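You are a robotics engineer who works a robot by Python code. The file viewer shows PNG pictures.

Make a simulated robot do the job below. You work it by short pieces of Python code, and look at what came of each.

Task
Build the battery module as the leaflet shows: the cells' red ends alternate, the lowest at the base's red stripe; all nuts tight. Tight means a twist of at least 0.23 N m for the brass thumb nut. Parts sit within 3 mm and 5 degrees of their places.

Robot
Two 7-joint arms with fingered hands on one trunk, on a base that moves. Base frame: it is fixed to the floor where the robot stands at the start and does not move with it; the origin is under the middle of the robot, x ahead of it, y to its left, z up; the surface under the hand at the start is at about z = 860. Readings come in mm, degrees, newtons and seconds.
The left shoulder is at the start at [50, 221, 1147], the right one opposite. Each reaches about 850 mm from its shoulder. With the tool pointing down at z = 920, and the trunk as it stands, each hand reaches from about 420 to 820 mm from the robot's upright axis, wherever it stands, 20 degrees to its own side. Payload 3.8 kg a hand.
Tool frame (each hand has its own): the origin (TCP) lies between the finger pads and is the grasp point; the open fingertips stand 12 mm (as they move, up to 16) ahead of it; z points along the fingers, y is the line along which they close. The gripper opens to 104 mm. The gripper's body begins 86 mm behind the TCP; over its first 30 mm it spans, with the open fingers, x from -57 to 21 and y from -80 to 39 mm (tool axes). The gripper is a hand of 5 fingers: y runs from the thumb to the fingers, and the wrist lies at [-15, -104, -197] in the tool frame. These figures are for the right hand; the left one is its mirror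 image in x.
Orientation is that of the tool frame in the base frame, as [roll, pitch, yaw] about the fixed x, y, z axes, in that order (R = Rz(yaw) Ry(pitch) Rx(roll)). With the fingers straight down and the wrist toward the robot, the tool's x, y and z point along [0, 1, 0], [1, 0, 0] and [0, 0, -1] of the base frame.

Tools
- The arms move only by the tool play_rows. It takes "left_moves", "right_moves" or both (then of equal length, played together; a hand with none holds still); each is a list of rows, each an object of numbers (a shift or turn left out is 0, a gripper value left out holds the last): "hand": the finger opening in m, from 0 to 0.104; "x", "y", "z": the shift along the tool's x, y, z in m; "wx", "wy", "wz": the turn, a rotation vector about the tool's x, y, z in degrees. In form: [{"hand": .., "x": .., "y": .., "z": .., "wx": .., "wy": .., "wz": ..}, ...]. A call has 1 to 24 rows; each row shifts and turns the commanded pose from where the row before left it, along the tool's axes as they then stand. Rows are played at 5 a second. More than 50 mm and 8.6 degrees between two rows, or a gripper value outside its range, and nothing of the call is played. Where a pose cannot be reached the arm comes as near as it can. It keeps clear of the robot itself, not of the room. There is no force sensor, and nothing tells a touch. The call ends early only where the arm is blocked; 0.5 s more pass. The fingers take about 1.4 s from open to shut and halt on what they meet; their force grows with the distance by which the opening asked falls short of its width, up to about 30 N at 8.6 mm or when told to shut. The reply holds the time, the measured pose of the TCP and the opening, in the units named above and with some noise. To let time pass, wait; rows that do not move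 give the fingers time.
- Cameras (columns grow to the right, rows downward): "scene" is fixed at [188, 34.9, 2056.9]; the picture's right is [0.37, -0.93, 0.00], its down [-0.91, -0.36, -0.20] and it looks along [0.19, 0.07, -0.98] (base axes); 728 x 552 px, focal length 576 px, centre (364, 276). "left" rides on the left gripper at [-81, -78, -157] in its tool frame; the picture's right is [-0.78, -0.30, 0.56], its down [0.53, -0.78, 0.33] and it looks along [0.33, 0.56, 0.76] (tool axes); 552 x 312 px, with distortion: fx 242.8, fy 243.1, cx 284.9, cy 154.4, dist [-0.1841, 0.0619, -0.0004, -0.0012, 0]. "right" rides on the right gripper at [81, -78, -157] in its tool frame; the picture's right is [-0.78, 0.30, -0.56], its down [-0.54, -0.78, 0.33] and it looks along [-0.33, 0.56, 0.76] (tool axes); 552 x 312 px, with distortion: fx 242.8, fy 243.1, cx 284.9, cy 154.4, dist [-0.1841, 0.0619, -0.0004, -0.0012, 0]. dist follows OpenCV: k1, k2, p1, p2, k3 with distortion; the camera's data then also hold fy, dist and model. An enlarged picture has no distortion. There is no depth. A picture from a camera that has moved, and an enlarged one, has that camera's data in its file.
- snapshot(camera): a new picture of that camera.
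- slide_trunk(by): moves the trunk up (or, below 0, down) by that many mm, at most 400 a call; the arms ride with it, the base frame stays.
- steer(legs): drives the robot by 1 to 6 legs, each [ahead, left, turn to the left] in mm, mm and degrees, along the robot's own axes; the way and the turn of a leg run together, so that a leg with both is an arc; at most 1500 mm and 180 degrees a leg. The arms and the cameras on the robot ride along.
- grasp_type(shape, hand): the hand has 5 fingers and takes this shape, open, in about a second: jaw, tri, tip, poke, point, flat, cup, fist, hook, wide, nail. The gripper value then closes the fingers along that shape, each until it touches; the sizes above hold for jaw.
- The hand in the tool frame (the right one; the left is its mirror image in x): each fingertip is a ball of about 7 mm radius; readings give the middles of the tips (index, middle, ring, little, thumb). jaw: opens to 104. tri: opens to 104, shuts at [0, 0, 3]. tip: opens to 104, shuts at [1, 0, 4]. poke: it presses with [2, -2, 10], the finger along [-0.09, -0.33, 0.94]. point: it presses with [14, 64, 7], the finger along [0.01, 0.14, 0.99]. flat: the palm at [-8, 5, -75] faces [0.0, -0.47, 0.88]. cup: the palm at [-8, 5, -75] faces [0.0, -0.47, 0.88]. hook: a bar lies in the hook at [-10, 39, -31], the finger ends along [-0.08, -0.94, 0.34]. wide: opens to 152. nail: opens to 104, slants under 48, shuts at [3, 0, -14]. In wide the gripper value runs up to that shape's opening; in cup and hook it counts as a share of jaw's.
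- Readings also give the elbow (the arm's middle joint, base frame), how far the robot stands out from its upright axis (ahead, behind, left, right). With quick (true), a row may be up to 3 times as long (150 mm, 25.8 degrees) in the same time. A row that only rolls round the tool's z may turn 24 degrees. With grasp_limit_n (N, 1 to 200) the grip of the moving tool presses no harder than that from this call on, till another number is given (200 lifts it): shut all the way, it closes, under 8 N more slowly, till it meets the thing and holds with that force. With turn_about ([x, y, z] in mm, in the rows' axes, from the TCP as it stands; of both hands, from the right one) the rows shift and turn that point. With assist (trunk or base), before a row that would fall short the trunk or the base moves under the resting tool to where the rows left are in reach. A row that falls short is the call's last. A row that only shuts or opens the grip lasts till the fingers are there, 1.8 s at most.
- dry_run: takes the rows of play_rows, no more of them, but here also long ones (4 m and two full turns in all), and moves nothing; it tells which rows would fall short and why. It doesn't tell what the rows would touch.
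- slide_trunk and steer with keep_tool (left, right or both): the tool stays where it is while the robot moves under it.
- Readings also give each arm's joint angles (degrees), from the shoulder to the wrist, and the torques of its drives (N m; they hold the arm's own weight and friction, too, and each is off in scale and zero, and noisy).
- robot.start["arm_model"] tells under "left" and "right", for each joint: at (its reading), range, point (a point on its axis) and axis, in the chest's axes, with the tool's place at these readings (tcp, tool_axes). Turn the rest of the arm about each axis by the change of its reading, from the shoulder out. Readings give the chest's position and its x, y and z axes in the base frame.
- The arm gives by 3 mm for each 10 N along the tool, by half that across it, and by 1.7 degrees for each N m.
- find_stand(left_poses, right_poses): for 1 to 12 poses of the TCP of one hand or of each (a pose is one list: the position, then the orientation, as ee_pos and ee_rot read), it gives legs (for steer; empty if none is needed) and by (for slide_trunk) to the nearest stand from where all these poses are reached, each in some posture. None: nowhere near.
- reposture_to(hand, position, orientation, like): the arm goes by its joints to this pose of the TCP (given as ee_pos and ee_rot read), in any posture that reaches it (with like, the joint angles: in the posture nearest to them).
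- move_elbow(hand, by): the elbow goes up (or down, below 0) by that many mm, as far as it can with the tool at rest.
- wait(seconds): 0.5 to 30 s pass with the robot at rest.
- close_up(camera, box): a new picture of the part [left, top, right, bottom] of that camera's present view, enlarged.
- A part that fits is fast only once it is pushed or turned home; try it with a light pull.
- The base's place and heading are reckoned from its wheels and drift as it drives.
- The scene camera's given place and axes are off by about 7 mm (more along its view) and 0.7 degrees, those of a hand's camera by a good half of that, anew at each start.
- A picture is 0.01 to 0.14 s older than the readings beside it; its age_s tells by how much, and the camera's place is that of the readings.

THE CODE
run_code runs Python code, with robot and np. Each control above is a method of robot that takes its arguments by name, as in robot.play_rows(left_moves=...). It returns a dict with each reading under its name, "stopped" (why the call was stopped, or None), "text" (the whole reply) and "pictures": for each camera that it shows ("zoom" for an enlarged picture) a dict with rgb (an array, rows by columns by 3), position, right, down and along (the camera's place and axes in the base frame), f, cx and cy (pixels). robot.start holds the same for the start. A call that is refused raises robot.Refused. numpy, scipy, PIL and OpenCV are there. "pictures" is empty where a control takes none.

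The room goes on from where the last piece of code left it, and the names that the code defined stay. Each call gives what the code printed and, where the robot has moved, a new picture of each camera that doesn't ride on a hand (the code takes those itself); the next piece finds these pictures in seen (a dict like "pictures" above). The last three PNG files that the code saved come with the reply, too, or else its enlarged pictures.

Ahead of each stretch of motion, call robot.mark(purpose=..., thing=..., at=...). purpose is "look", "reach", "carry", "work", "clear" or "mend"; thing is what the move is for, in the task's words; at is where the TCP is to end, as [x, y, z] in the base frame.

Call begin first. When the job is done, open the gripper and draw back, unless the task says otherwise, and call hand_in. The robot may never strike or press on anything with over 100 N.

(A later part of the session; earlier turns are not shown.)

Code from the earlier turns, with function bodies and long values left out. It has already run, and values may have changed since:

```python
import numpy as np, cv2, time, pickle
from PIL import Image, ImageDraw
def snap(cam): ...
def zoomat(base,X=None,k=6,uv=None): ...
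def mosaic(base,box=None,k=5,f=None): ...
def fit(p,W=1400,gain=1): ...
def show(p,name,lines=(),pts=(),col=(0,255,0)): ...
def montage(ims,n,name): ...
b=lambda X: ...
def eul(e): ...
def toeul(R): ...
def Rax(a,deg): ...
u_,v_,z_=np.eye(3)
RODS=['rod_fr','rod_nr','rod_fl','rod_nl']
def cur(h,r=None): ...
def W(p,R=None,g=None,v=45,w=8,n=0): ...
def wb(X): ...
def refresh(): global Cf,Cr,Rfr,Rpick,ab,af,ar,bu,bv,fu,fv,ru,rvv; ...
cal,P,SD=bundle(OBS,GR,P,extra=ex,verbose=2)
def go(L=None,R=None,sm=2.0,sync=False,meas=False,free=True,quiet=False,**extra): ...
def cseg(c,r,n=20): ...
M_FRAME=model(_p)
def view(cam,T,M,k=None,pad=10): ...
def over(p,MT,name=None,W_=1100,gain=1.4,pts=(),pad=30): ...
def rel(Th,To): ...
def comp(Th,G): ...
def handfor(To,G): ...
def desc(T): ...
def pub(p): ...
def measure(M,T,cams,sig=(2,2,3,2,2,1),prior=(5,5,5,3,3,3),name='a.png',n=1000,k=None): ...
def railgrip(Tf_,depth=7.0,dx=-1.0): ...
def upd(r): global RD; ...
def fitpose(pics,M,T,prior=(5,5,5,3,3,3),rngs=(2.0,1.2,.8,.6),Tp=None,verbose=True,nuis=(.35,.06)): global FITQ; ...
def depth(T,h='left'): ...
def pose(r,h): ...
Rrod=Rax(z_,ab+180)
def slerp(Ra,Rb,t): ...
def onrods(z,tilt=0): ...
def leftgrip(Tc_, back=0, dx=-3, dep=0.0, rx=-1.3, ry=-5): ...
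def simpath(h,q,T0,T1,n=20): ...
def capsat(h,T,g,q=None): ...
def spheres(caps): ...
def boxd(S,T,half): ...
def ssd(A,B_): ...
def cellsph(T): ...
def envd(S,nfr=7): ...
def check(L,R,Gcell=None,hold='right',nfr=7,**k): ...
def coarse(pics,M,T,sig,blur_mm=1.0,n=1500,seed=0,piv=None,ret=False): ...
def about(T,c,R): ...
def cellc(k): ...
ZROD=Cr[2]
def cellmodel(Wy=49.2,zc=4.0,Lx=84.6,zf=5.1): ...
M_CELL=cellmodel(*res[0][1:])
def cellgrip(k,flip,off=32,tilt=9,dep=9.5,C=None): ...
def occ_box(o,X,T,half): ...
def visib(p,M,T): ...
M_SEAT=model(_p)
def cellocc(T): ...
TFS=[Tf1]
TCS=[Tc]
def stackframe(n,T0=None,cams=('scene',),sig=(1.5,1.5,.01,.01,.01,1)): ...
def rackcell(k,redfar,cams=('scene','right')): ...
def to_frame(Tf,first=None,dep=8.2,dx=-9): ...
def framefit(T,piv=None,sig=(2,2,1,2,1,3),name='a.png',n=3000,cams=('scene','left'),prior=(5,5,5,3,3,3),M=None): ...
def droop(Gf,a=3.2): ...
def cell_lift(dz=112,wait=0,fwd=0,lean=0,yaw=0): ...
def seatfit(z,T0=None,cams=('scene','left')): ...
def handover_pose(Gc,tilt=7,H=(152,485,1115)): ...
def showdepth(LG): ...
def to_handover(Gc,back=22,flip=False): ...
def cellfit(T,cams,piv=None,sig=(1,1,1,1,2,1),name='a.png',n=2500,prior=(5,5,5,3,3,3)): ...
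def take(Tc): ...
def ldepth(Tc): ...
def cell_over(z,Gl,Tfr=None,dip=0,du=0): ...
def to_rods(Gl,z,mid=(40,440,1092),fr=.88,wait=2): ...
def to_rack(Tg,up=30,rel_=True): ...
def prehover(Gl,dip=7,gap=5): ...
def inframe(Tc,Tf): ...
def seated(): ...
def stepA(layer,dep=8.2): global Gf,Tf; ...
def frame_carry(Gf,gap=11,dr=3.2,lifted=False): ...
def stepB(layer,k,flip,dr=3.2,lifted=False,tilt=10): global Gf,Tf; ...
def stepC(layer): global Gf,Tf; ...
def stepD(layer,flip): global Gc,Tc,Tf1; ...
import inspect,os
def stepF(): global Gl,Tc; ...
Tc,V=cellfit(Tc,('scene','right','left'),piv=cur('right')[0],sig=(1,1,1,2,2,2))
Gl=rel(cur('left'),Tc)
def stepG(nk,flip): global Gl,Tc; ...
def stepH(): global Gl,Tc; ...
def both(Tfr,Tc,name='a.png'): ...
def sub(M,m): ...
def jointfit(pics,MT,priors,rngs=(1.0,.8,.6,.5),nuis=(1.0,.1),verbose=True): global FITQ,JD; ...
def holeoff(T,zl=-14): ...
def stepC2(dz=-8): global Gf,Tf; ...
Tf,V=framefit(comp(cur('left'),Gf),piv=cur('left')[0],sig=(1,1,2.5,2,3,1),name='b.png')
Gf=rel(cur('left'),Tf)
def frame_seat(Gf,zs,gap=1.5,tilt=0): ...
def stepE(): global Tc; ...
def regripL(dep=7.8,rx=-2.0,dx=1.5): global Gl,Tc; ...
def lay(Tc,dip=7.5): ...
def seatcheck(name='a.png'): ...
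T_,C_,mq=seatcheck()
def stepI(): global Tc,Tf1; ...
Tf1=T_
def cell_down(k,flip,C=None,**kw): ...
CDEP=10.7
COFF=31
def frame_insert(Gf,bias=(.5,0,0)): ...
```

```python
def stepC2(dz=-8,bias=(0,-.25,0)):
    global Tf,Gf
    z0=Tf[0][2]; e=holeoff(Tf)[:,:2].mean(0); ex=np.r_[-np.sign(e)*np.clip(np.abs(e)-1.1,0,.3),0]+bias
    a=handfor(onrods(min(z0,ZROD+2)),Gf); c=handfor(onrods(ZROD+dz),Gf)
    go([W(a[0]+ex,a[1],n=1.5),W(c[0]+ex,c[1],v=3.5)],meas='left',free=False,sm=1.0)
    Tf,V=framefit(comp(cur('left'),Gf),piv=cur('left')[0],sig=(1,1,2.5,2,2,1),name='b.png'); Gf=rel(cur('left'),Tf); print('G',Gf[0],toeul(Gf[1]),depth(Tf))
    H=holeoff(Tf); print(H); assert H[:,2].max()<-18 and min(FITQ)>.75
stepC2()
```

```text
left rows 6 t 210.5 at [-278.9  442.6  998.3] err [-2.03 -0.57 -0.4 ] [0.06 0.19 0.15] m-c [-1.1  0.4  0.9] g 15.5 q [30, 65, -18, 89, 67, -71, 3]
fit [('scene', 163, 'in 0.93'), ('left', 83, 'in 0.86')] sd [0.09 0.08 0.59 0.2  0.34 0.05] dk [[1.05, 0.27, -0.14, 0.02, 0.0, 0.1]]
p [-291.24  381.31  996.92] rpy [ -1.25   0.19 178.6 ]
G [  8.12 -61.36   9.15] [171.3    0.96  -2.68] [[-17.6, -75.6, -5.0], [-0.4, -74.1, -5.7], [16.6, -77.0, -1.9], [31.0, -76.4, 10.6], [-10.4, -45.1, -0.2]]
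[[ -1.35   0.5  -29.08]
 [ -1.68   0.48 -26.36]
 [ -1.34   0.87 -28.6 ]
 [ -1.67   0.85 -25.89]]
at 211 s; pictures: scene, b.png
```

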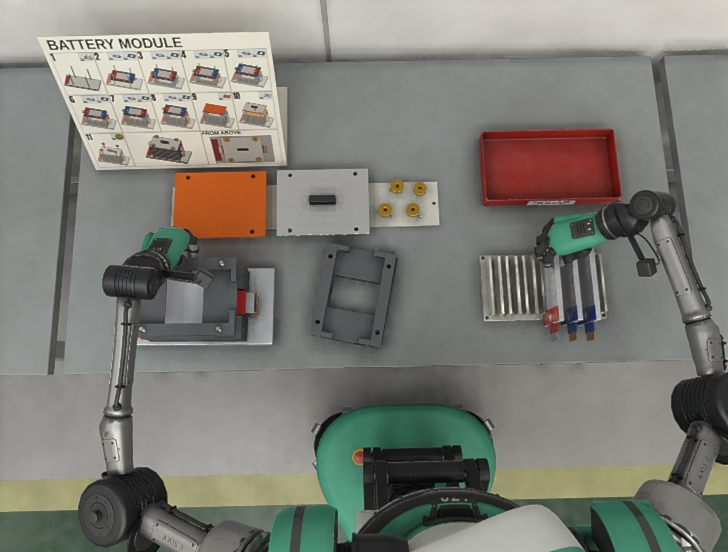

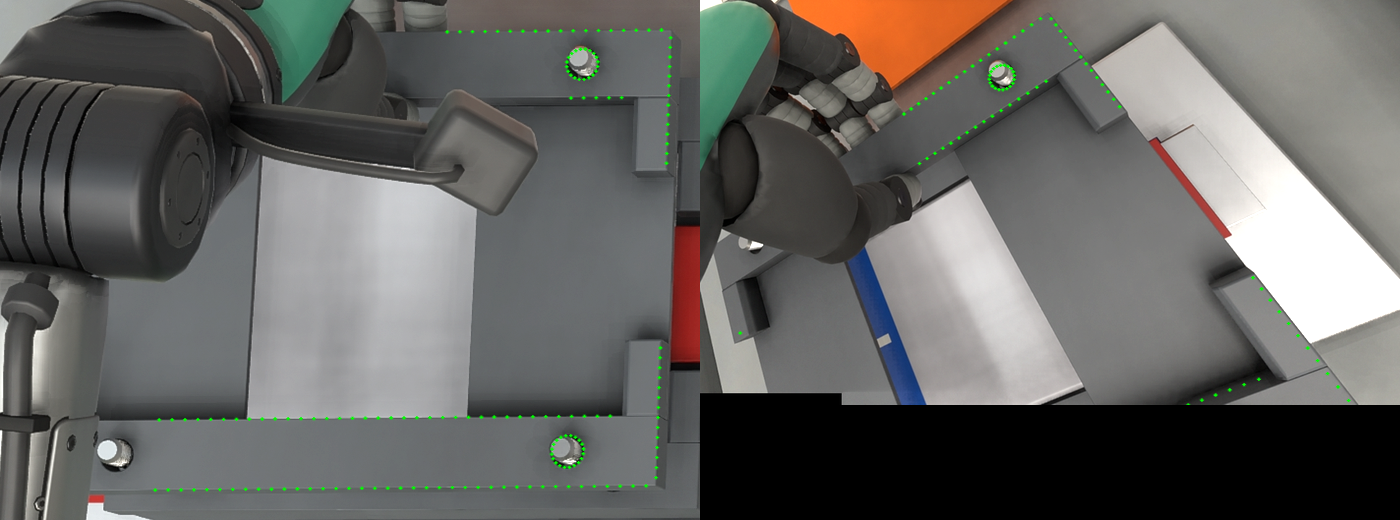

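```python
Gold=(np.array([8.2,-63.25,4.29]),eul([172.5,1.34,-2.73]))
T0=comp(cur('left'),Gold); V=[view(c,T0,M_FRAME) for c in('scene','left')]
T1=coarse(V,M_FRAME,T0,(1,1,.5,.7,.7,.5),n=2000,piv=cur('left')[0]); T1=fitpose(V,M_FRAME,T1,(3,3,1,1,1,2),rngs=(1.2,.8,.6)); print(desc(T1),holeoff(T1),depth(T1))
montage([over(v,[(M_FRAME,T1)],W_=900) for v in V],2,'a.png')
```

```text
fit [('scene', 166, 'in 0.93'), ('left', 84, 'in 0.90')] sd [0.08 0.06 0.33 0.16 0.11 0.03] dk [[0.02, -0.2, 0.28, 0.0, -0.02, 0.03]]
p [-290.44  380.53 1001.8 ] rpy [  0.08  -0.35 178.71] [[ -0.56  -0.75 -22.09]
 [ -1.14  -0.74 -22.27]
 [ -0.55  -0.11 -22.96]
 [ -1.12  -0.09 -23.13]] [[-17.0, -76.4, -8.0], [0.2, -75.0, -8.9], [17.2, -77.8, -5.1], [31.8, -76.9, 7.2], [-9.7, -45.8, -3.9]]
at 211 s; pictures: a.png
```

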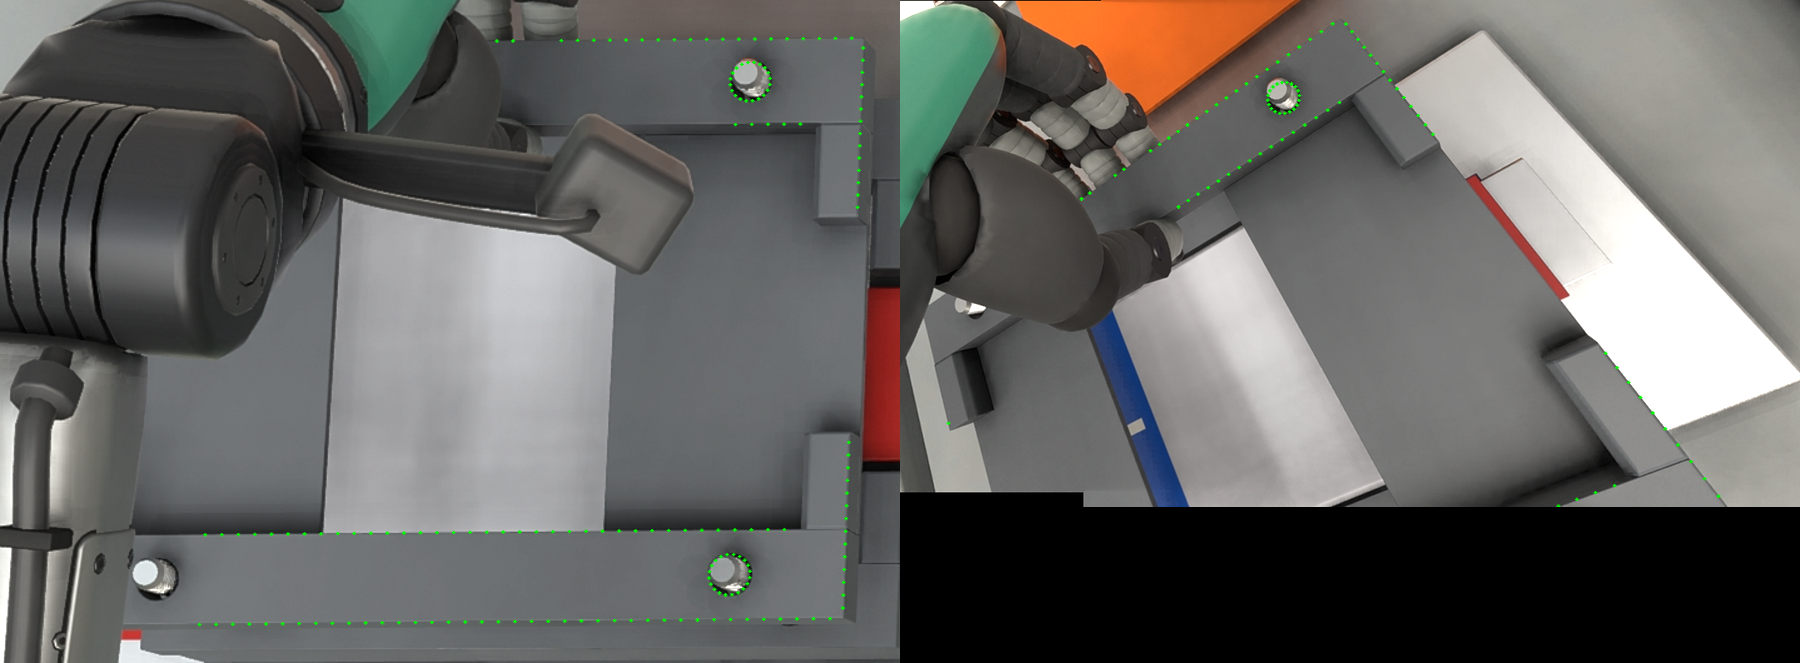

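```python
Tf=T1; Gf=rel(cur('left'),Tf)
stepD(5,False)
```

```text
left rows 15 [ 34.  65. -18.  89.  68. -75.   4.] marg 40.0 minj6 65.0 step 4.0 e 0.0
right rows 15 [ 75.  47. -59.  67. 110. -98. -65.] marg 17.0 minj6 88.0 step 2.0 e 0.0
{'l_rods': (23, 8), 'r_rack': (-24, 1)}
left rows 15 t 213.9 at [-274.5  442.9 1036.2] err [ 1.38 -0.05  0.23] [-0.18 -0.13 -0.23] m-c [0.2 0.3 1.1] g 39.4 q [34, 65, -17, 90, 68, -76, 4]
right rows 15 t 213.9 at [ 425.6  432.8 1079.3] err [ 1.79 -0.05 -0.07] [-0.1   0.26 -0.18] m-c [ 1.6 -0.1 -0. ] g 1.6 q [75, 47, -58, 67, 110, -98, -65]
[[6.3, 7.2, 3.9], [-10.8, 6.4, 2.2], [-26.7, 3.8, -1.5], [-42.3, 5.2, -13.3], [2.5, -7.2, 2.5]] 1.6
fit [('scene', 196, 'in 0.98'), ('left', 168, 'in 0.97')] sd [0.07 0.04 0.25 0.02 0.02 0.02] dk [[0.68, -0.6, 0.85, -0.0, -0.02, 0.01]]
seat p [-289.12  381.14  951.33] rpy [  0.01   0.01 178.36]
fit [('scene', 117, 'in 0.87'), ('right', 117, 'in 0.93')] sd [0.18 0.08 0.42 0.07 0.07 0.09] dk [[0.32, 0.48, 0.1, 0.0, -0.06, 0.01]]
p [ 426.66  408.78 1029.65] rpy [ 96.95  13.64 -98.8 ]
R [[-26.4, 42.9, 5.8], [-42.7, 37.8, 8.0], [-58.9, 34.7, 8.1], [-77.6, 39.7, 11.3], [-32.4, 40.4, -7.7]]
Traceback (most recent call last):
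  File "code130", line 2, in <module>
    stepD(5,False)
    ~~~~~^^^^^^^^^
  File "code88", line 11, in stepD
    assert q>.8 and abs(Tf1[0][2]-TFS[-1][0][2]-14)<1; TFS.append(Tf1); Gc=rel(cur('right'),Tc)
           ^^^^^^^^^^^^^^^^^^^^^^^^^^^^^^^^^^^^^^^^^^
AssertionError
at 214 s; pictures: scene, a.png
```

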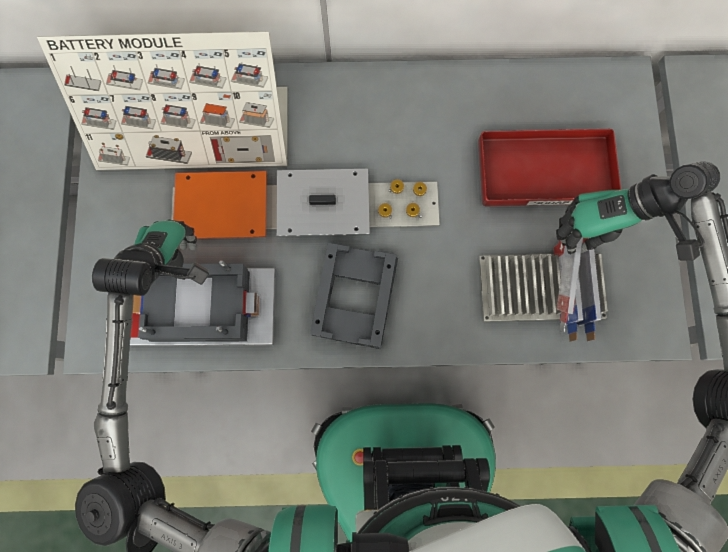

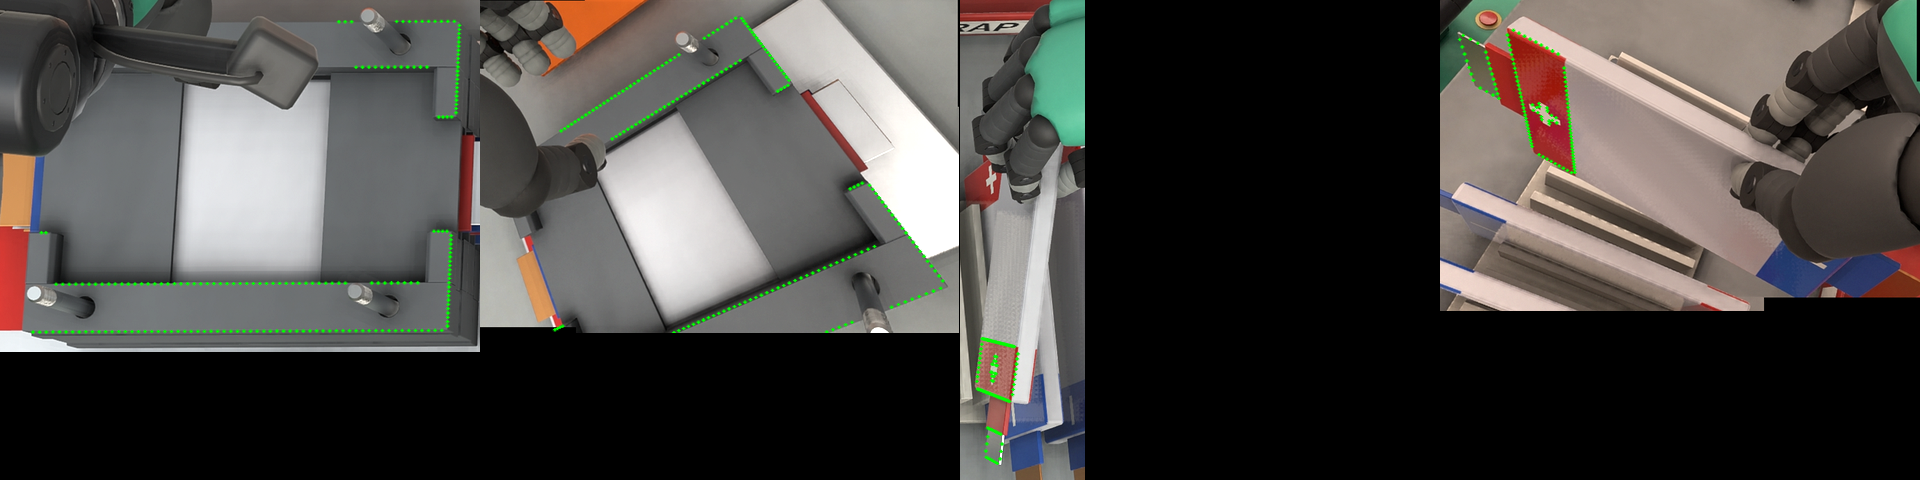

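```python
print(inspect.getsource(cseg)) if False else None
a_=np.linspace(0,2*np.pi,25)[:-1]
X=[];Tn=[]
for n in RODS:
    c=(b(P[n])-np.r_[Cr[:2],ZROD])@Rrod
    X+= [c+3*np.array([np.cos(t),np.sin(t),0]) for t in a_]; Tn+=[[-np.sin(t),np.cos(t),0] for t in a_]
M_RODS=dict(X=np.array(X),T=np.array(Tn)); print({k:type(v) for k,v in M_SEAT.items()})
def rodcheck(T,M=None,name='a.png',cams=('scene','left')):
    M=M or sub(M_SEAT,np.abs(M_SEAT['X'][:,1])<72.5); TR=onrods(ZROD)
    Ms=dict(X=np.vstack([M_SEAT['X'],M_SEAT['X']+[0,0,ZROD-T[0][2]]])); V=[view(c,T,Ms) for c in cams]
    R_,T1=jointfit(V,[(M_RODS,TR),(M,T)],[(.05,.05,.05,.01,.01,.02),(3,3,3,1,1,2)],rngs=(1.2,.8,.6,.5),nuis=(1,.08)); print(desc(T1))
    montage([over(v,[(M_RODS,R_),(M,T1)],W_=900) for v in V],2,name); return T1
T1=rodcheck(Tf1)
s=snap('scene'); z=mosaic(s,[125,310,285,350],k=6); Image.fromarray(fit(z,1500,1.8)['rgb']).save('b.png')
```

```text
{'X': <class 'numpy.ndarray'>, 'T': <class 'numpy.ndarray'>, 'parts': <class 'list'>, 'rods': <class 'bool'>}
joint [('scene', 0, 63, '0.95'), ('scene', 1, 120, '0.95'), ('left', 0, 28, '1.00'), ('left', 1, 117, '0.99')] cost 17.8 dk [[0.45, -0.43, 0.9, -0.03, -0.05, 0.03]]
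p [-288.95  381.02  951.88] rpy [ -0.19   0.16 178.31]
at 214 s; pictures: a.png, b.png
```

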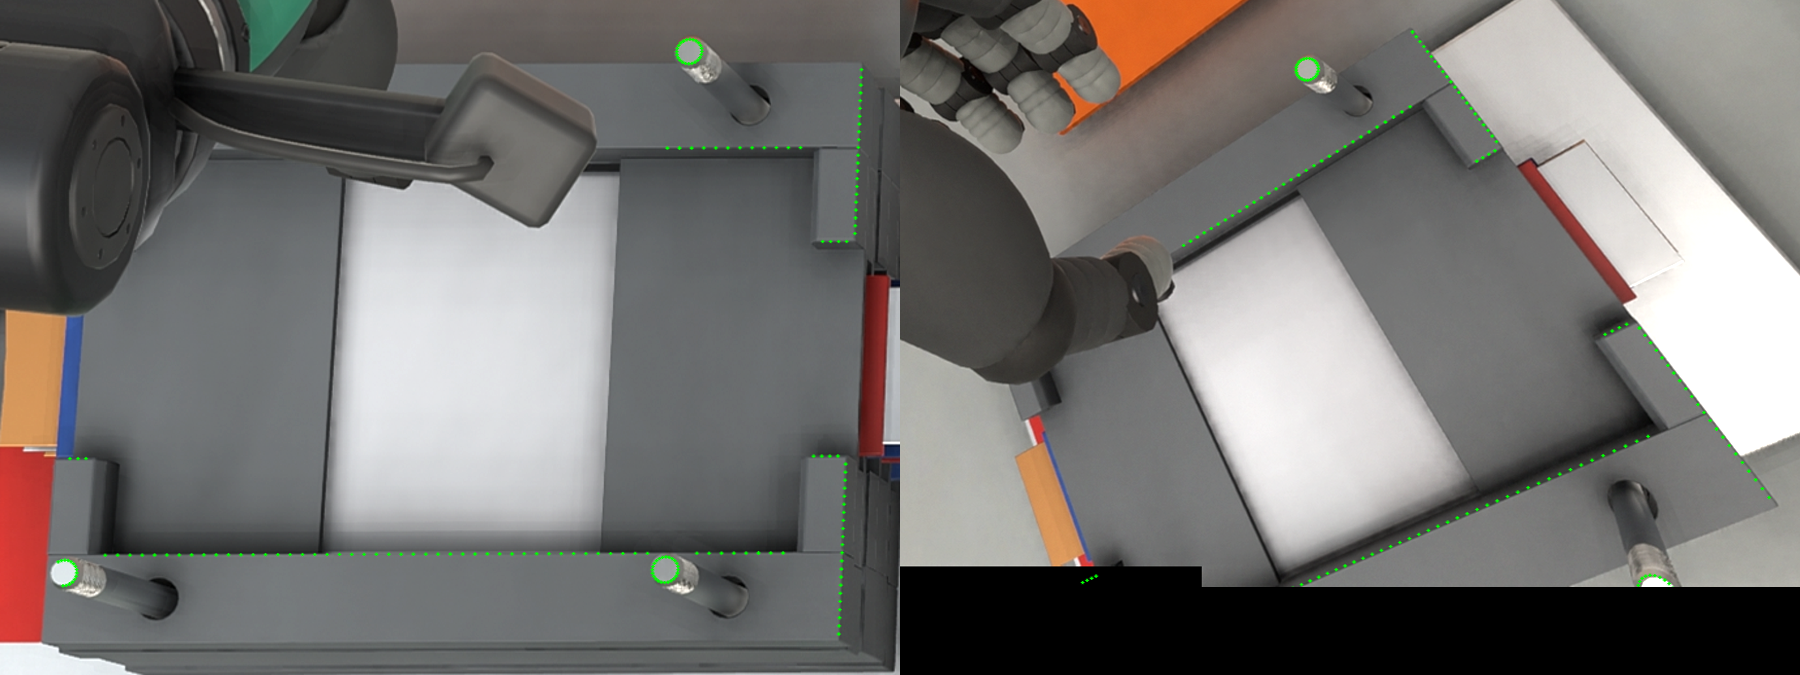

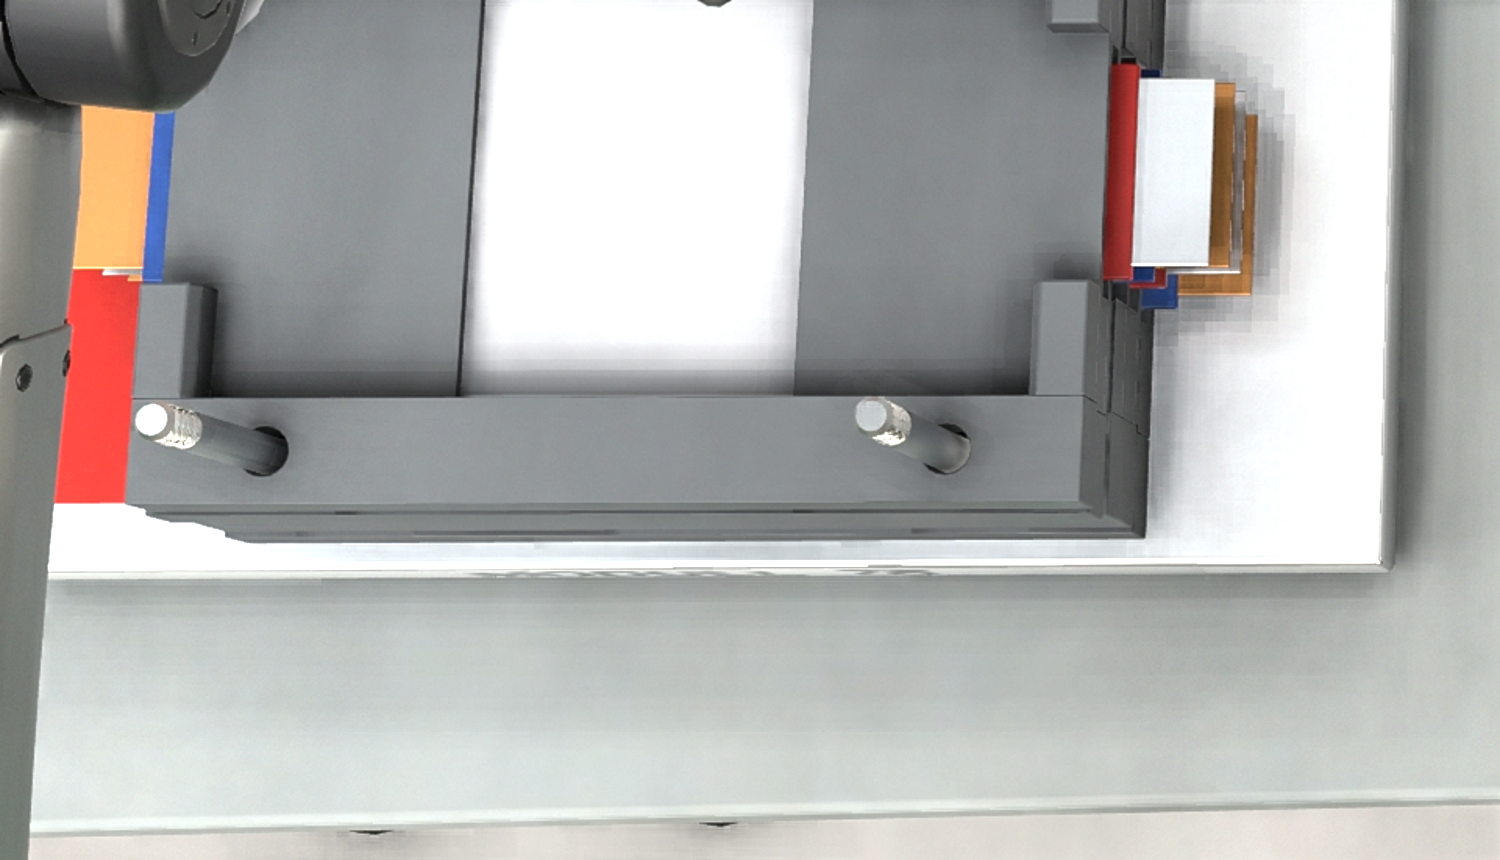

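```python
Tf1=(np.r_[Tf1[0][:2],951.3],Tf1[1]); TFS.append(Tf1); Gc=rel(cur('right'),Tc); print(Gc[0],toeul(Gc[1]))
stepE()
```

```text
[14.98 -1.64 53.04] [-84.28 -23.68   8.48]
left rows 21 [  27.   21.  -60.   96. -103.  -66.  120.] marg 13.0 minj6 56.0 step 14.0 e 0.0
right rows 21 [ 85.  36. -70. 101.  58. -68.  60.] marg 18.0 minj6 60.0 step 10.0 e 0.0
{'hands': (15, 20), 'l_rods': (28, 1), 'cell_other': (9, 20), 'c_rack': (-5, 0)}
left rows 21 t 218.6 at [ 153.7  461.1 1116. ] err [ 0.75 -0.95  0.93] [ 0.23 -0.17 -0.03] m-c [ 0.7 -0.7  0.6] g 111.6 q [29, 21, -62, 96, -101, -67, 119]
right rows 21 t 218.6 at [ 180.7  484.2 1160.3] err [-0.46 -0.37 -1.46] [-0.12 -0.29  0.31] m-c [-0.3 -0.3 -1.2] g 0.4 q [84, 36, -69, 101, 58, -69, 60]
fit [('scene', 114, 'in 0.91'), ('right', 39, 'in 1.00'), ('left', 120, 'in 0.93')] sd [0.05 0.16 0.3  0.09 0.06 0.09] dk [[0.21, 0.16, 0.05, -0.02, -0.01, 0.01], [0.36, 0.45, 0.31, -0.01, 0.06, 0.02]]
p [ 154.01  484.15 1113.17] rpy [  85.28    7.64 -175.54]
R [[-24.4, 42.8, 6.7], [-40.6, 36.3, 8.0], [-57.2, 32.3, 8.6], [-76.3, 39.0, 10.8], [-31.3, 40.1, -7.1]]
L [[-4.0, 67.4, -20.1], [12.1, 70.3, -17.1], [29.4, 70.6, -18.9], [47.0, 68.0, -35.6], [2.0, -60.7, -25.8]] [-15.1 -12.1 -13.9 -30.6 -20.8]
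at 219 s; pictures: scene, a.png
```

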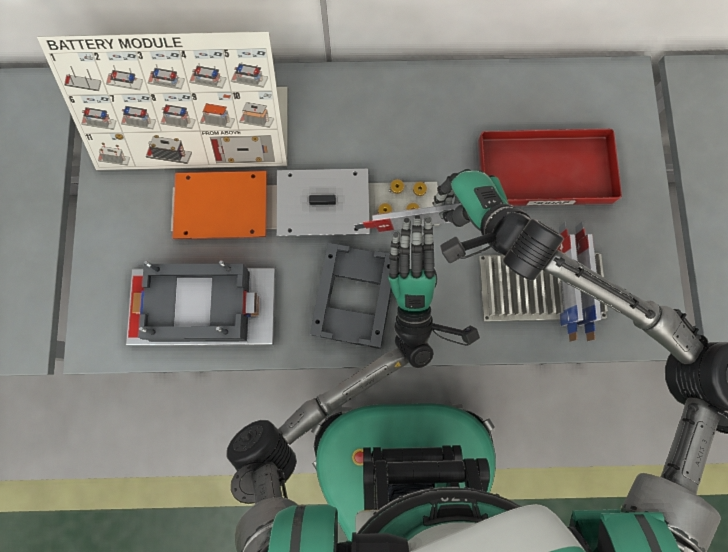

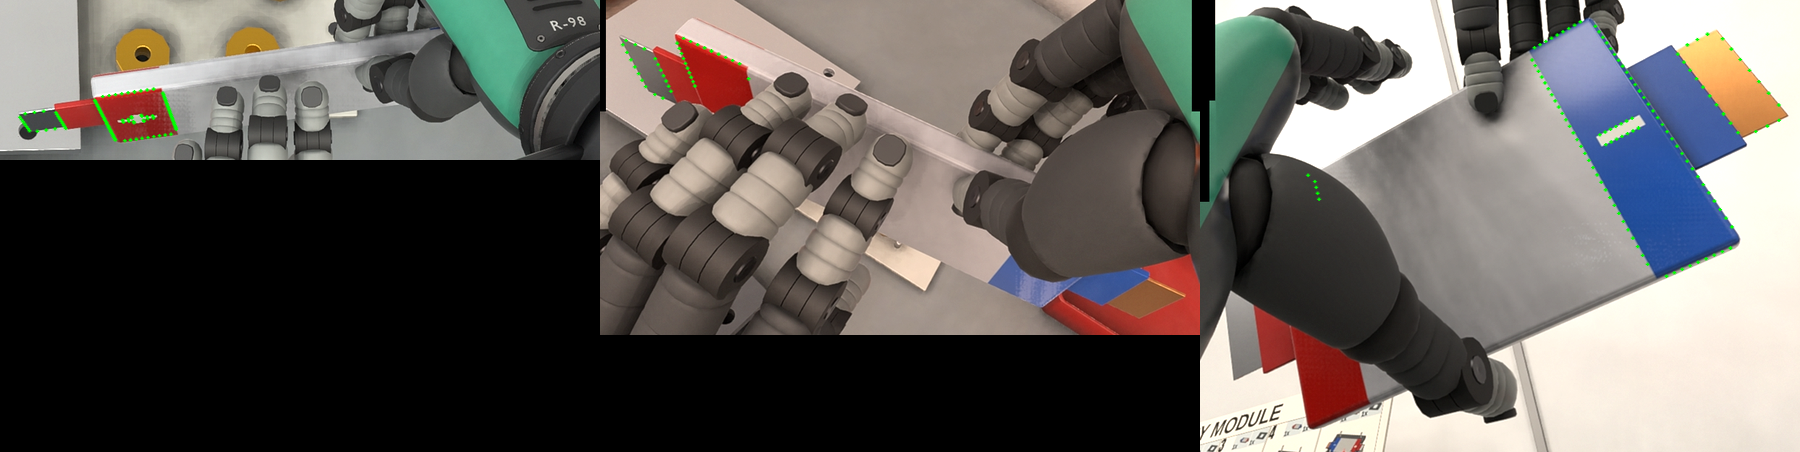

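```python
LG=dict(dx=1,dep=8.5,rx=-3.0,ry=-5)
stepF()
```

```text
left rows 10 t 221.8 at [ 154.4  488.8 1112.3] err [-0.3   1.09 -1.28] [-0.22  0.32 -0.1 ] m-c [ 0.4  0.4 -0.5] g 94.8 q [32, 15, -62, 84, -106, -72, 122]
fit [('scene', 92, 'in 0.90'), ('right', 45, 'in 0.96'), ('left', 115, 'in 0.95')] sd [0.07 0.17 0.32 0.09 0.08 0.1 ] dk [[-0.36, 0.6, 0.45, -0.0, 0.02, -0.04], [0.22, 1.03, 0.17, -0.05, 0.05, 0.03]]
p [ 156.19  485.82 1112.29] rpy [  85.1    10.1  -178.18]
R [[-25.0, 43.0, 6.8], [-39.5, 35.9, 8.4], [-55.8, 32.7, 8.1], [-74.7, 36.4, 11.0], [-30.9, 40.2, -7.0]]
L [[-7.9, 56.6, 3.6], [10.0, 55.1, 4.6], [26.9, 54.2, 1.3], [42.8, 51.7, -11.9], [4.1, -57.8, 8.5]] [ 8.6  9.6  6.3 -6.9 13.5]
[-1.81  0.19 -2.95] [ 2.79  2.86 -3.11]
at 222 s; pictures: scene, a.png
```

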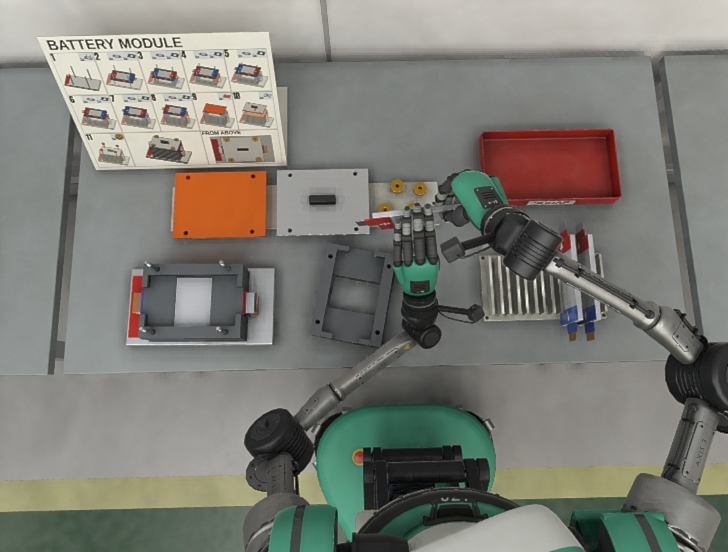

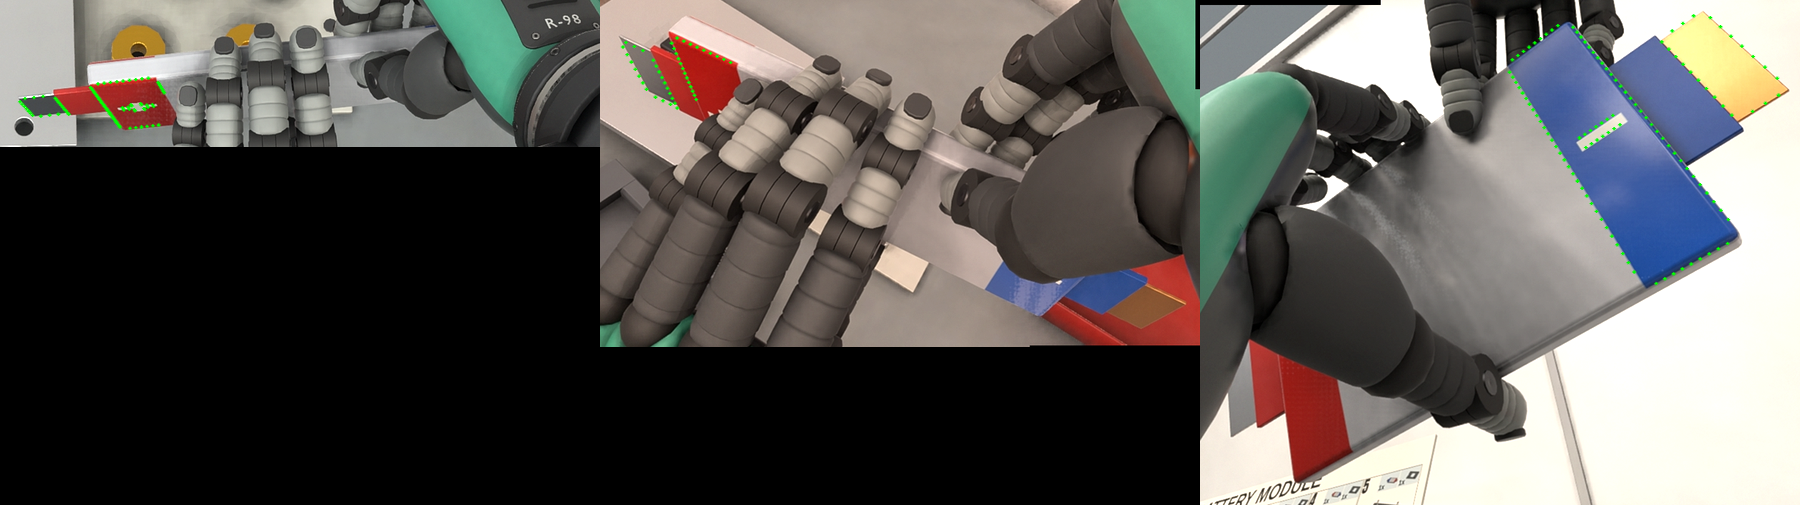

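```python
stepG(4,False)
```

```text
left rows 24 [ -7.  59.  25. 107.  67. -70.  -1.] marg 16.0 minj6 55.0 step 15.0 e 0.0
right rows 24 [ 68.  47. -62.  59. 109. -93. -77.] marg 22.0 minj6 65.0 step 12.0 e 0.0
{'hands': (8, 1), 'l_rods': (51, 19), 'r_rack': (8, 23), 'cell_other': (1, 2), 'c_rods': (28, 23)}
left rows 24 t 228.7 at [-289.7  382.5 1038.8] err [1.07 1.3  1.82] [ 0.2  -0.18  0.23] m-c [0.9 1.2 1.6] g 93.7 q [-7, 59, 26, 108, 67, -71, 0]
right rows 24 t 228.7 at [459.9 434.2 990.9] err [ 0.04  0.6  -0.11] [-0.25  0.17 -0.32] m-c [ 0.1  0.6 -0.1] g 18.0 q [68, 47, -61, 59, 109, -94, -76]
fit [('scene', 123, 'in 1.00'), ('left', 115, 'in 0.81')] sd [0.09 0.1  0.31 0.15 0.08 0.04] dk [[0.45, 1.17, -0.0, 0.0, 0.0, 0.03]]
p [-289.71  381.7  1036.96] rpy [-179.67   -3.78  177.55]
L [[-7.9, 55.7, -1.6], [9.4, 55.8, -0.2], [24.9, 56.6, -1.1], [43.0, 50.5, -14.7], [2.7, -55.5, 3.4]] [ 3.4  4.8  3.9 -9.7  8.4]
[ 0.01 -0.94  1.77] [ 3.4   6.75 -1.86] [[-84.6, -49.3, 74.8], [-83.2, 50.7, 75.3], [85.0, -51.7, 86.0], [86.4, 48.3, 86.6]]
at 229 s; pictures: scene, a.png
```

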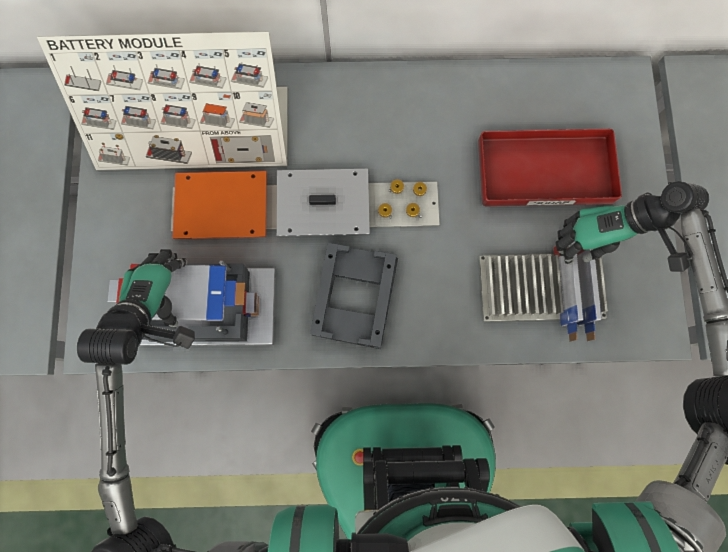

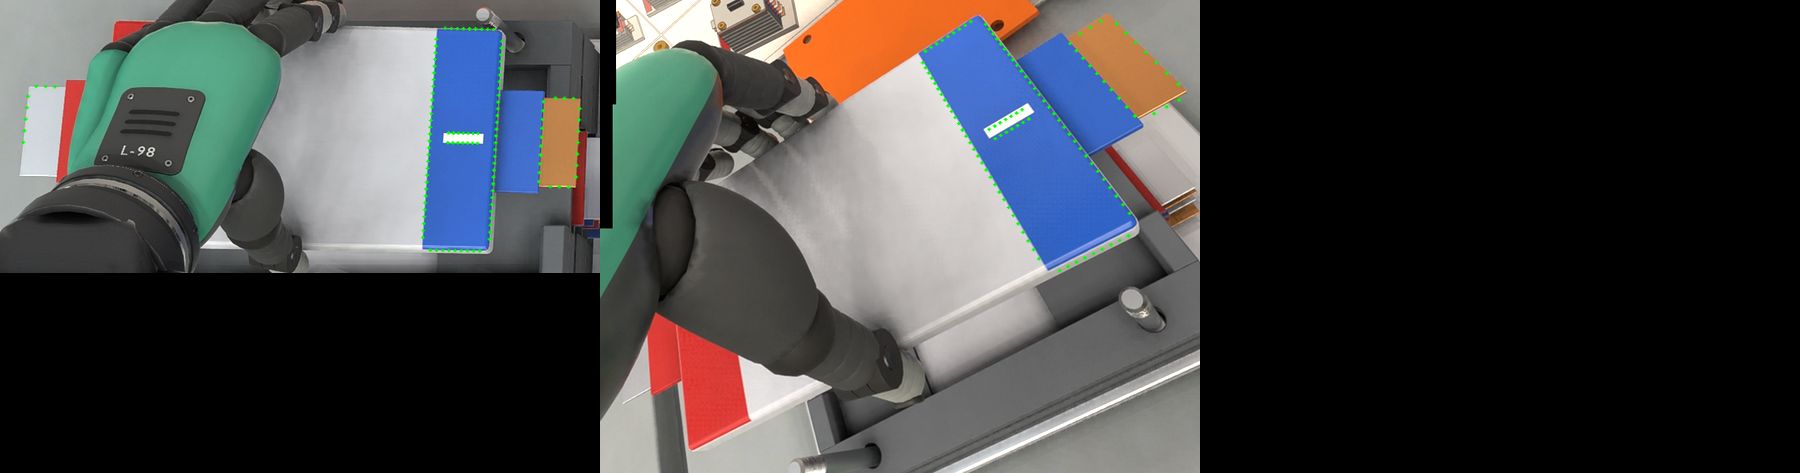

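```python
stepH()
```

```text
left rows 6 t 230.4 at [-288.1  381.7  973.4] err [ 0.42 -0.29 -0.07] [-0.12  0.02 -0.26] m-c [ 0.4 -0.3 -0.1] g 95.5 q [-11, 55, 21, 108, 58, -64, -1]
fit [('scene', 140, 'in 0.99'), ('left', 115, 'in 0.94')] sd [0.08 0.07 0.29 0.16 0.08 0.04] dk [[0.86, 0.52, -0.02, 0.01, 0.01, 0.01]]
p [-288.15  381.59  971.23] rpy [179.5   -7.98 178.89]
L [[-8.5, 54.9, -1.6], [8.3, 54.8, 1.1], [26.0, 53.7, -1.3], [42.6, 50.5, -13.9], [1.4, -56.8, 3.3]] [ 3.4  6.1  3.7 -8.9  8.3]
[ 0.01 -0.2   2.18] [ 2.78  7.76 -2.6 ] [[-84.0, -51.3, 3.6], [-84.8, 48.7, 2.7], [84.3, -49.7, 27.2], [83.5, 50.3, 26.3]]
at 230 s; pictures: scene, a.png
```

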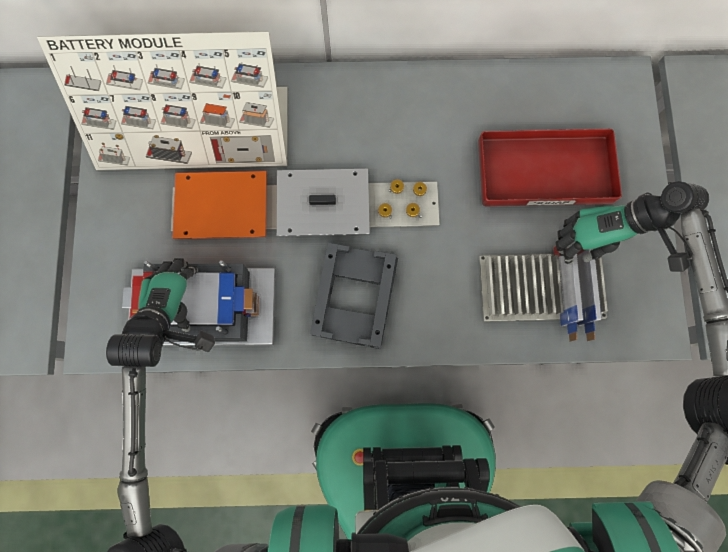

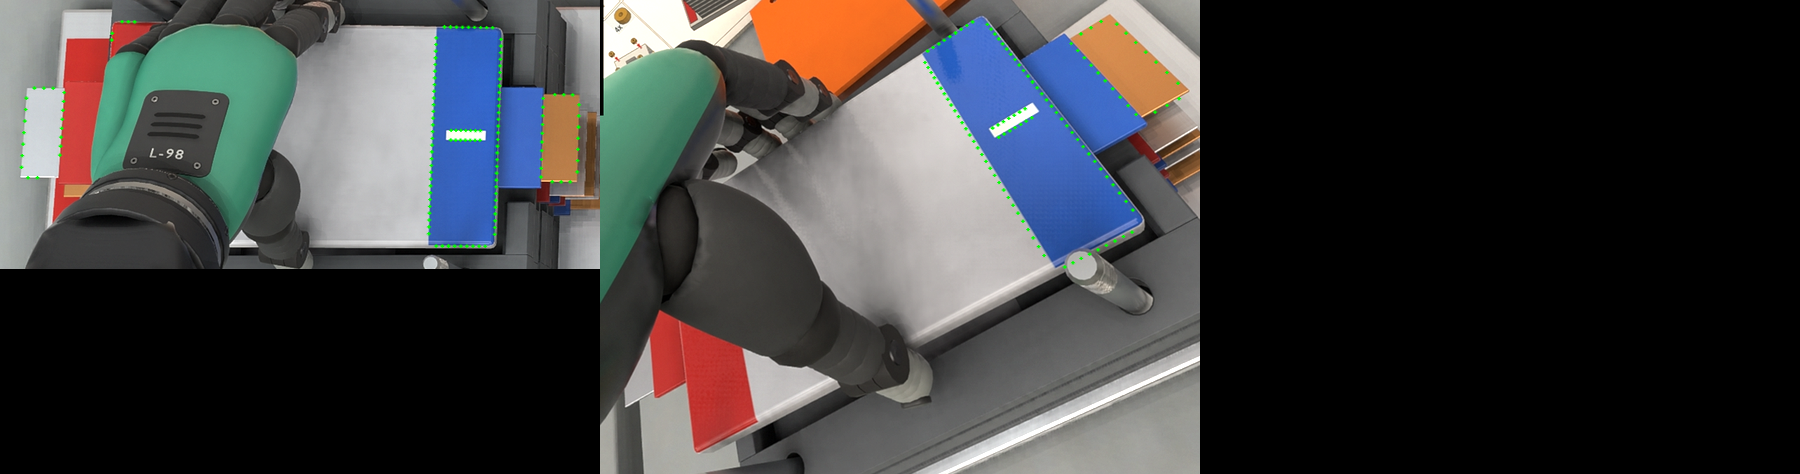

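```python
stepI()
```

```text
low end -4.0 move [-0.2 -0.5 -7.9] [-0.5 -0.5 -0.5] via [-0.2 -0.5 -1.8]
left rows 10 t 235.6 at [-288.9  380.4  964.8] err [-0.63 -0.85 -0.74] [ 0.07 -0.02  0.53] m-c [-0.3 -1.1 -0.8] g 107.2 q [-11, 54, 20, 106, 59, -63, -2]
joint [('scene', 0, 107, '0.97'), ('scene', 1, 124, '0.97'), ('left', 0, 126, '0.79'), ('left', 1, 123, '0.87')] cost 62.3 dk [[-0.11, -0.46, -1.03, -0.11, -0.05, 0.03]]
p [-290.21  380.9   951.04] rpy [  0.02  -0.   178.29] p [-289.79  380.72  945.99] rpy [179.73  -0.91 178.33] [[-85.3, -49.9, -11.1], [-85.4, 50.1, -11.7], [84.7, -49.8, -8.4], [84.6, 50.2, -9.0]]
joint [('scene', 0, 107, '0.98'), ('scene', 1, 124, '0.98'), ('left', 0, 126, '0.97'), ('left', 1, 123, '0.61')] cost 67.1 dk [[0.23, 0.41, -1.97, -0.09, -0.01, 0.01]]
p [-290.36  381.    950.75] rpy [  0.02  -0.   178.3 ] p [-289.61  380.53  946.52] rpy [-179.89   -0.91  178.35] [[-85.6, -49.6, -10.7], [-85.7, 50.4, -10.5], [84.4, -49.5, -8.0], [84.3, 50.5, -7.8]]
Traceback (most recent call last):
  File "code136", line 1, in <module>
    stepI()
    ~~~~~^^
  File "code125", line 5, in stepI
    assert C[:,2].max()<-9.5 and mq>.7; TCS.append(Tc); Tf1=T; print('cells',len(TCS))
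           ^^^^^^^^^^^^^^^^^^^^^^^^^^^
AssertionError
at 236 s; pictures: scene, a.png
```

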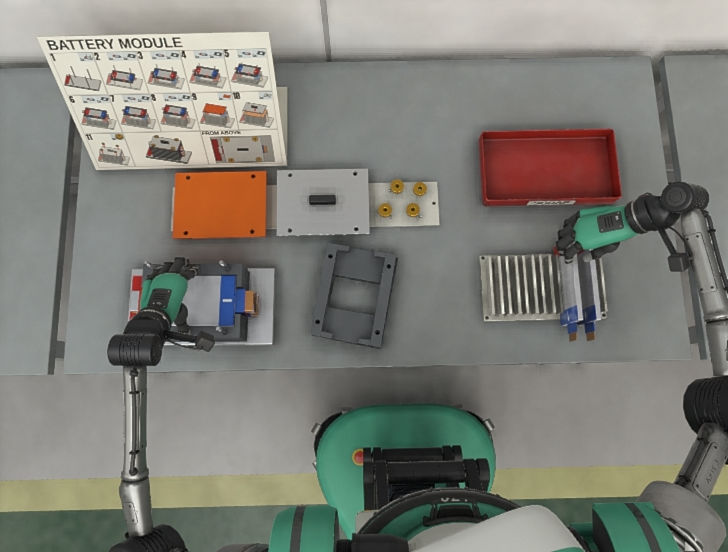

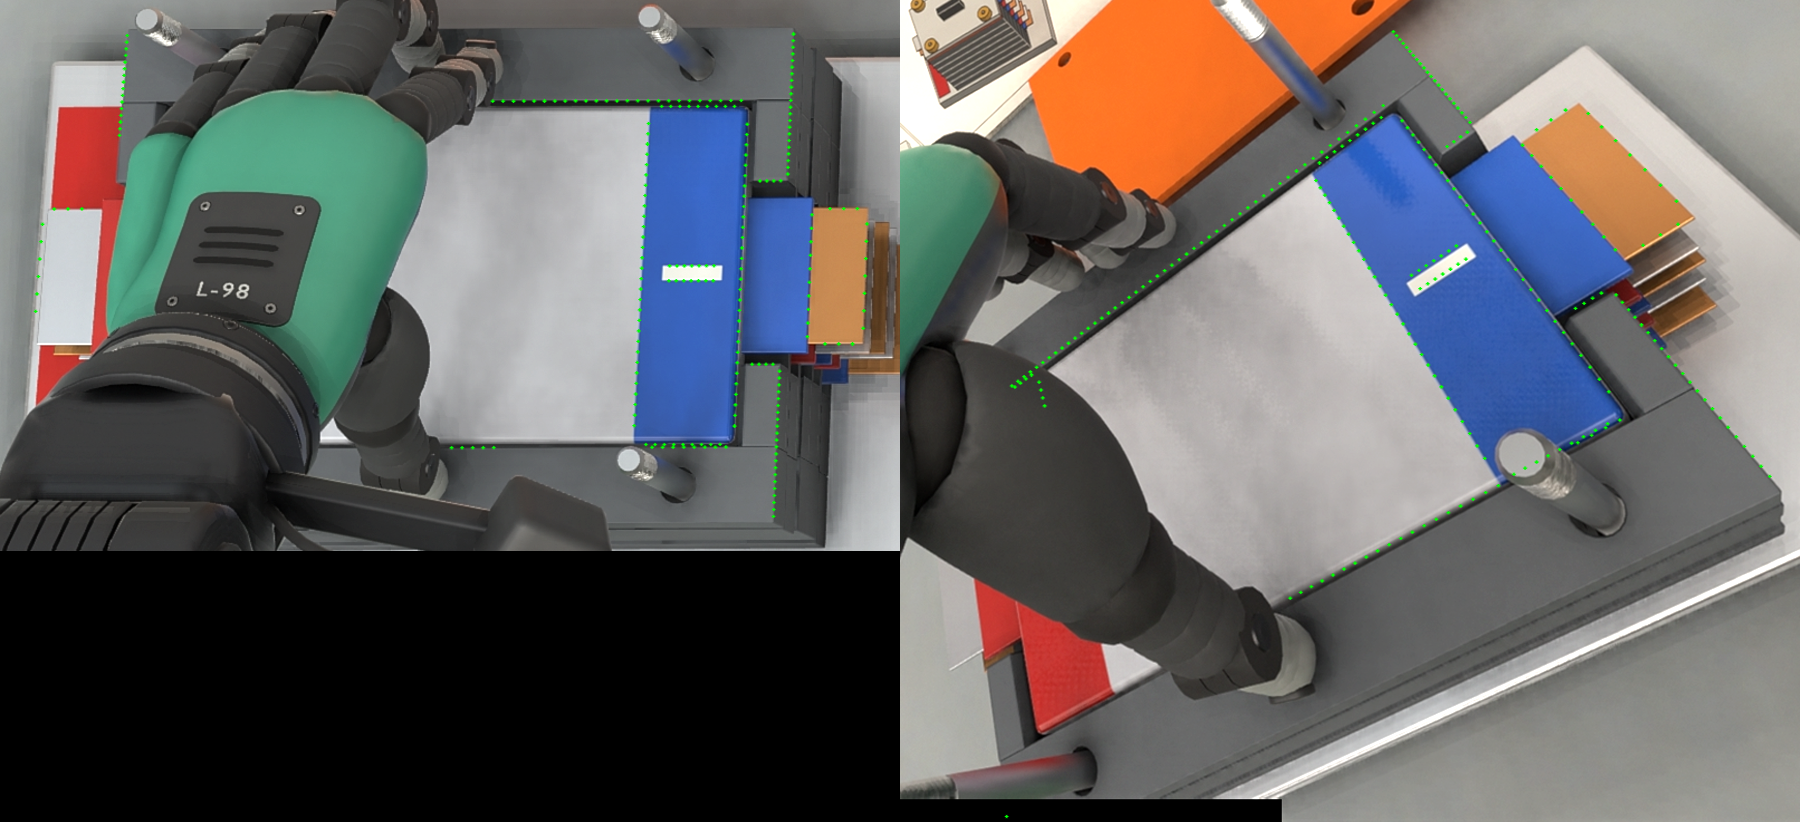

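```python
Ms=dict(X=np.vstack([M_SEAT['X'],M_SEAT['X']*[1.3,1,1]])); V=[view(c,Tf1,Ms) for c in('scene','left')]
Mi=sub(M_SEAT,np.abs(M_SEAT['X'][:,1])<72.5)
T0=(np.array([-290.2,380.9,951.0]),Rax(z_,178.3))
for dx in(-.5,0,.5):
    C0=cell_over(944.8,Gl,Tfr=T0); C0=(C0[0]+[dx,0,0],C0[1])
    T,C=jointfit(V,[(Mi,T0),(M_CELL,C0)],[(3,3,.3,.02,.02,2),(3,3,3,2,2,2)],rngs=(.7,.5,.5,.4),nuis=(.7,.08)); print(desc(T),desc(C),inframe(C,T))
montage([over(v,[(Mi,T),(M_CELL,C)],W_=900) for v in V],2,'a.png')
base=snap('left'); z2=zoomat(base,wb(C[0]+[-85,-45,0]),k=5); s=snap('scene'); z1=zoomat(s,wb(C[0]+[-95,10,0]),k=8)
montage([show(fit(z,900,1.3),None) for z in(z1,z2)],2,'b.png')
```

```text
joint [('scene', 0, 107, '1.00'), ('scene', 1, 124, '1.00'), ('left', 0, 126, '0.77'), ('left', 1, 123, '0.89')] cost 58.8 dk [[-0.03, -0.48, -0.81, -0.1, -0.04, 0.03]]
p [-290.28  380.92  950.77] rpy [  0.01   0.01 178.32] p [-289.89  380.74  945.74] rpy [179.76  -0.92 178.36] [[-85.3, -49.9, -11.2], [-85.3, 50.1, -11.6], [84.7, -49.8, -8.4], [84.6, 50.2, -8.9]]
joint [('scene', 0, 107, '0.99'), ('scene', 1, 124, '0.99'), ('left', 0, 126, '0.98'), ('left', 1, 125, '0.71')] cost 62.5 dk [[0.17, 0.28, -1.59, -0.13, -0.03, -0.01]]
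p [-290.35  381.    950.56] rpy [  0.01   0.01 178.34] p [-289.85  381.04  944.01] rpy [179.34   0.16 178.15] [[-85.7, -49.8, -10.7], [-85.3, 50.2, -11.9], [84.3, -50.4, -11.2], [84.7, 49.6, -12.4]]
joint [('scene', 0, 106, '0.96'), ('scene', 1, 124, '0.99'), ('left', 0, 126, '0.98'), ('left', 1, 125, '0.71')] cost 61.8 dk [[0.35, 0.35, -1.76, -0.06, 0.03, 0.03]]
p [-290.46  381.09  950.43] rpy [  0.01   0.01 178.32] p [-289.73  380.92  944.37] rpy [179.56   0.12 178.18] [[-85.9, -49.7, -10.5], [-85.6, 50.3, -11.3], [84.1, -50.1, -10.8], [84.4, 49.9, -11.6]]
at 236 s; pictures: a.png, b.png
```

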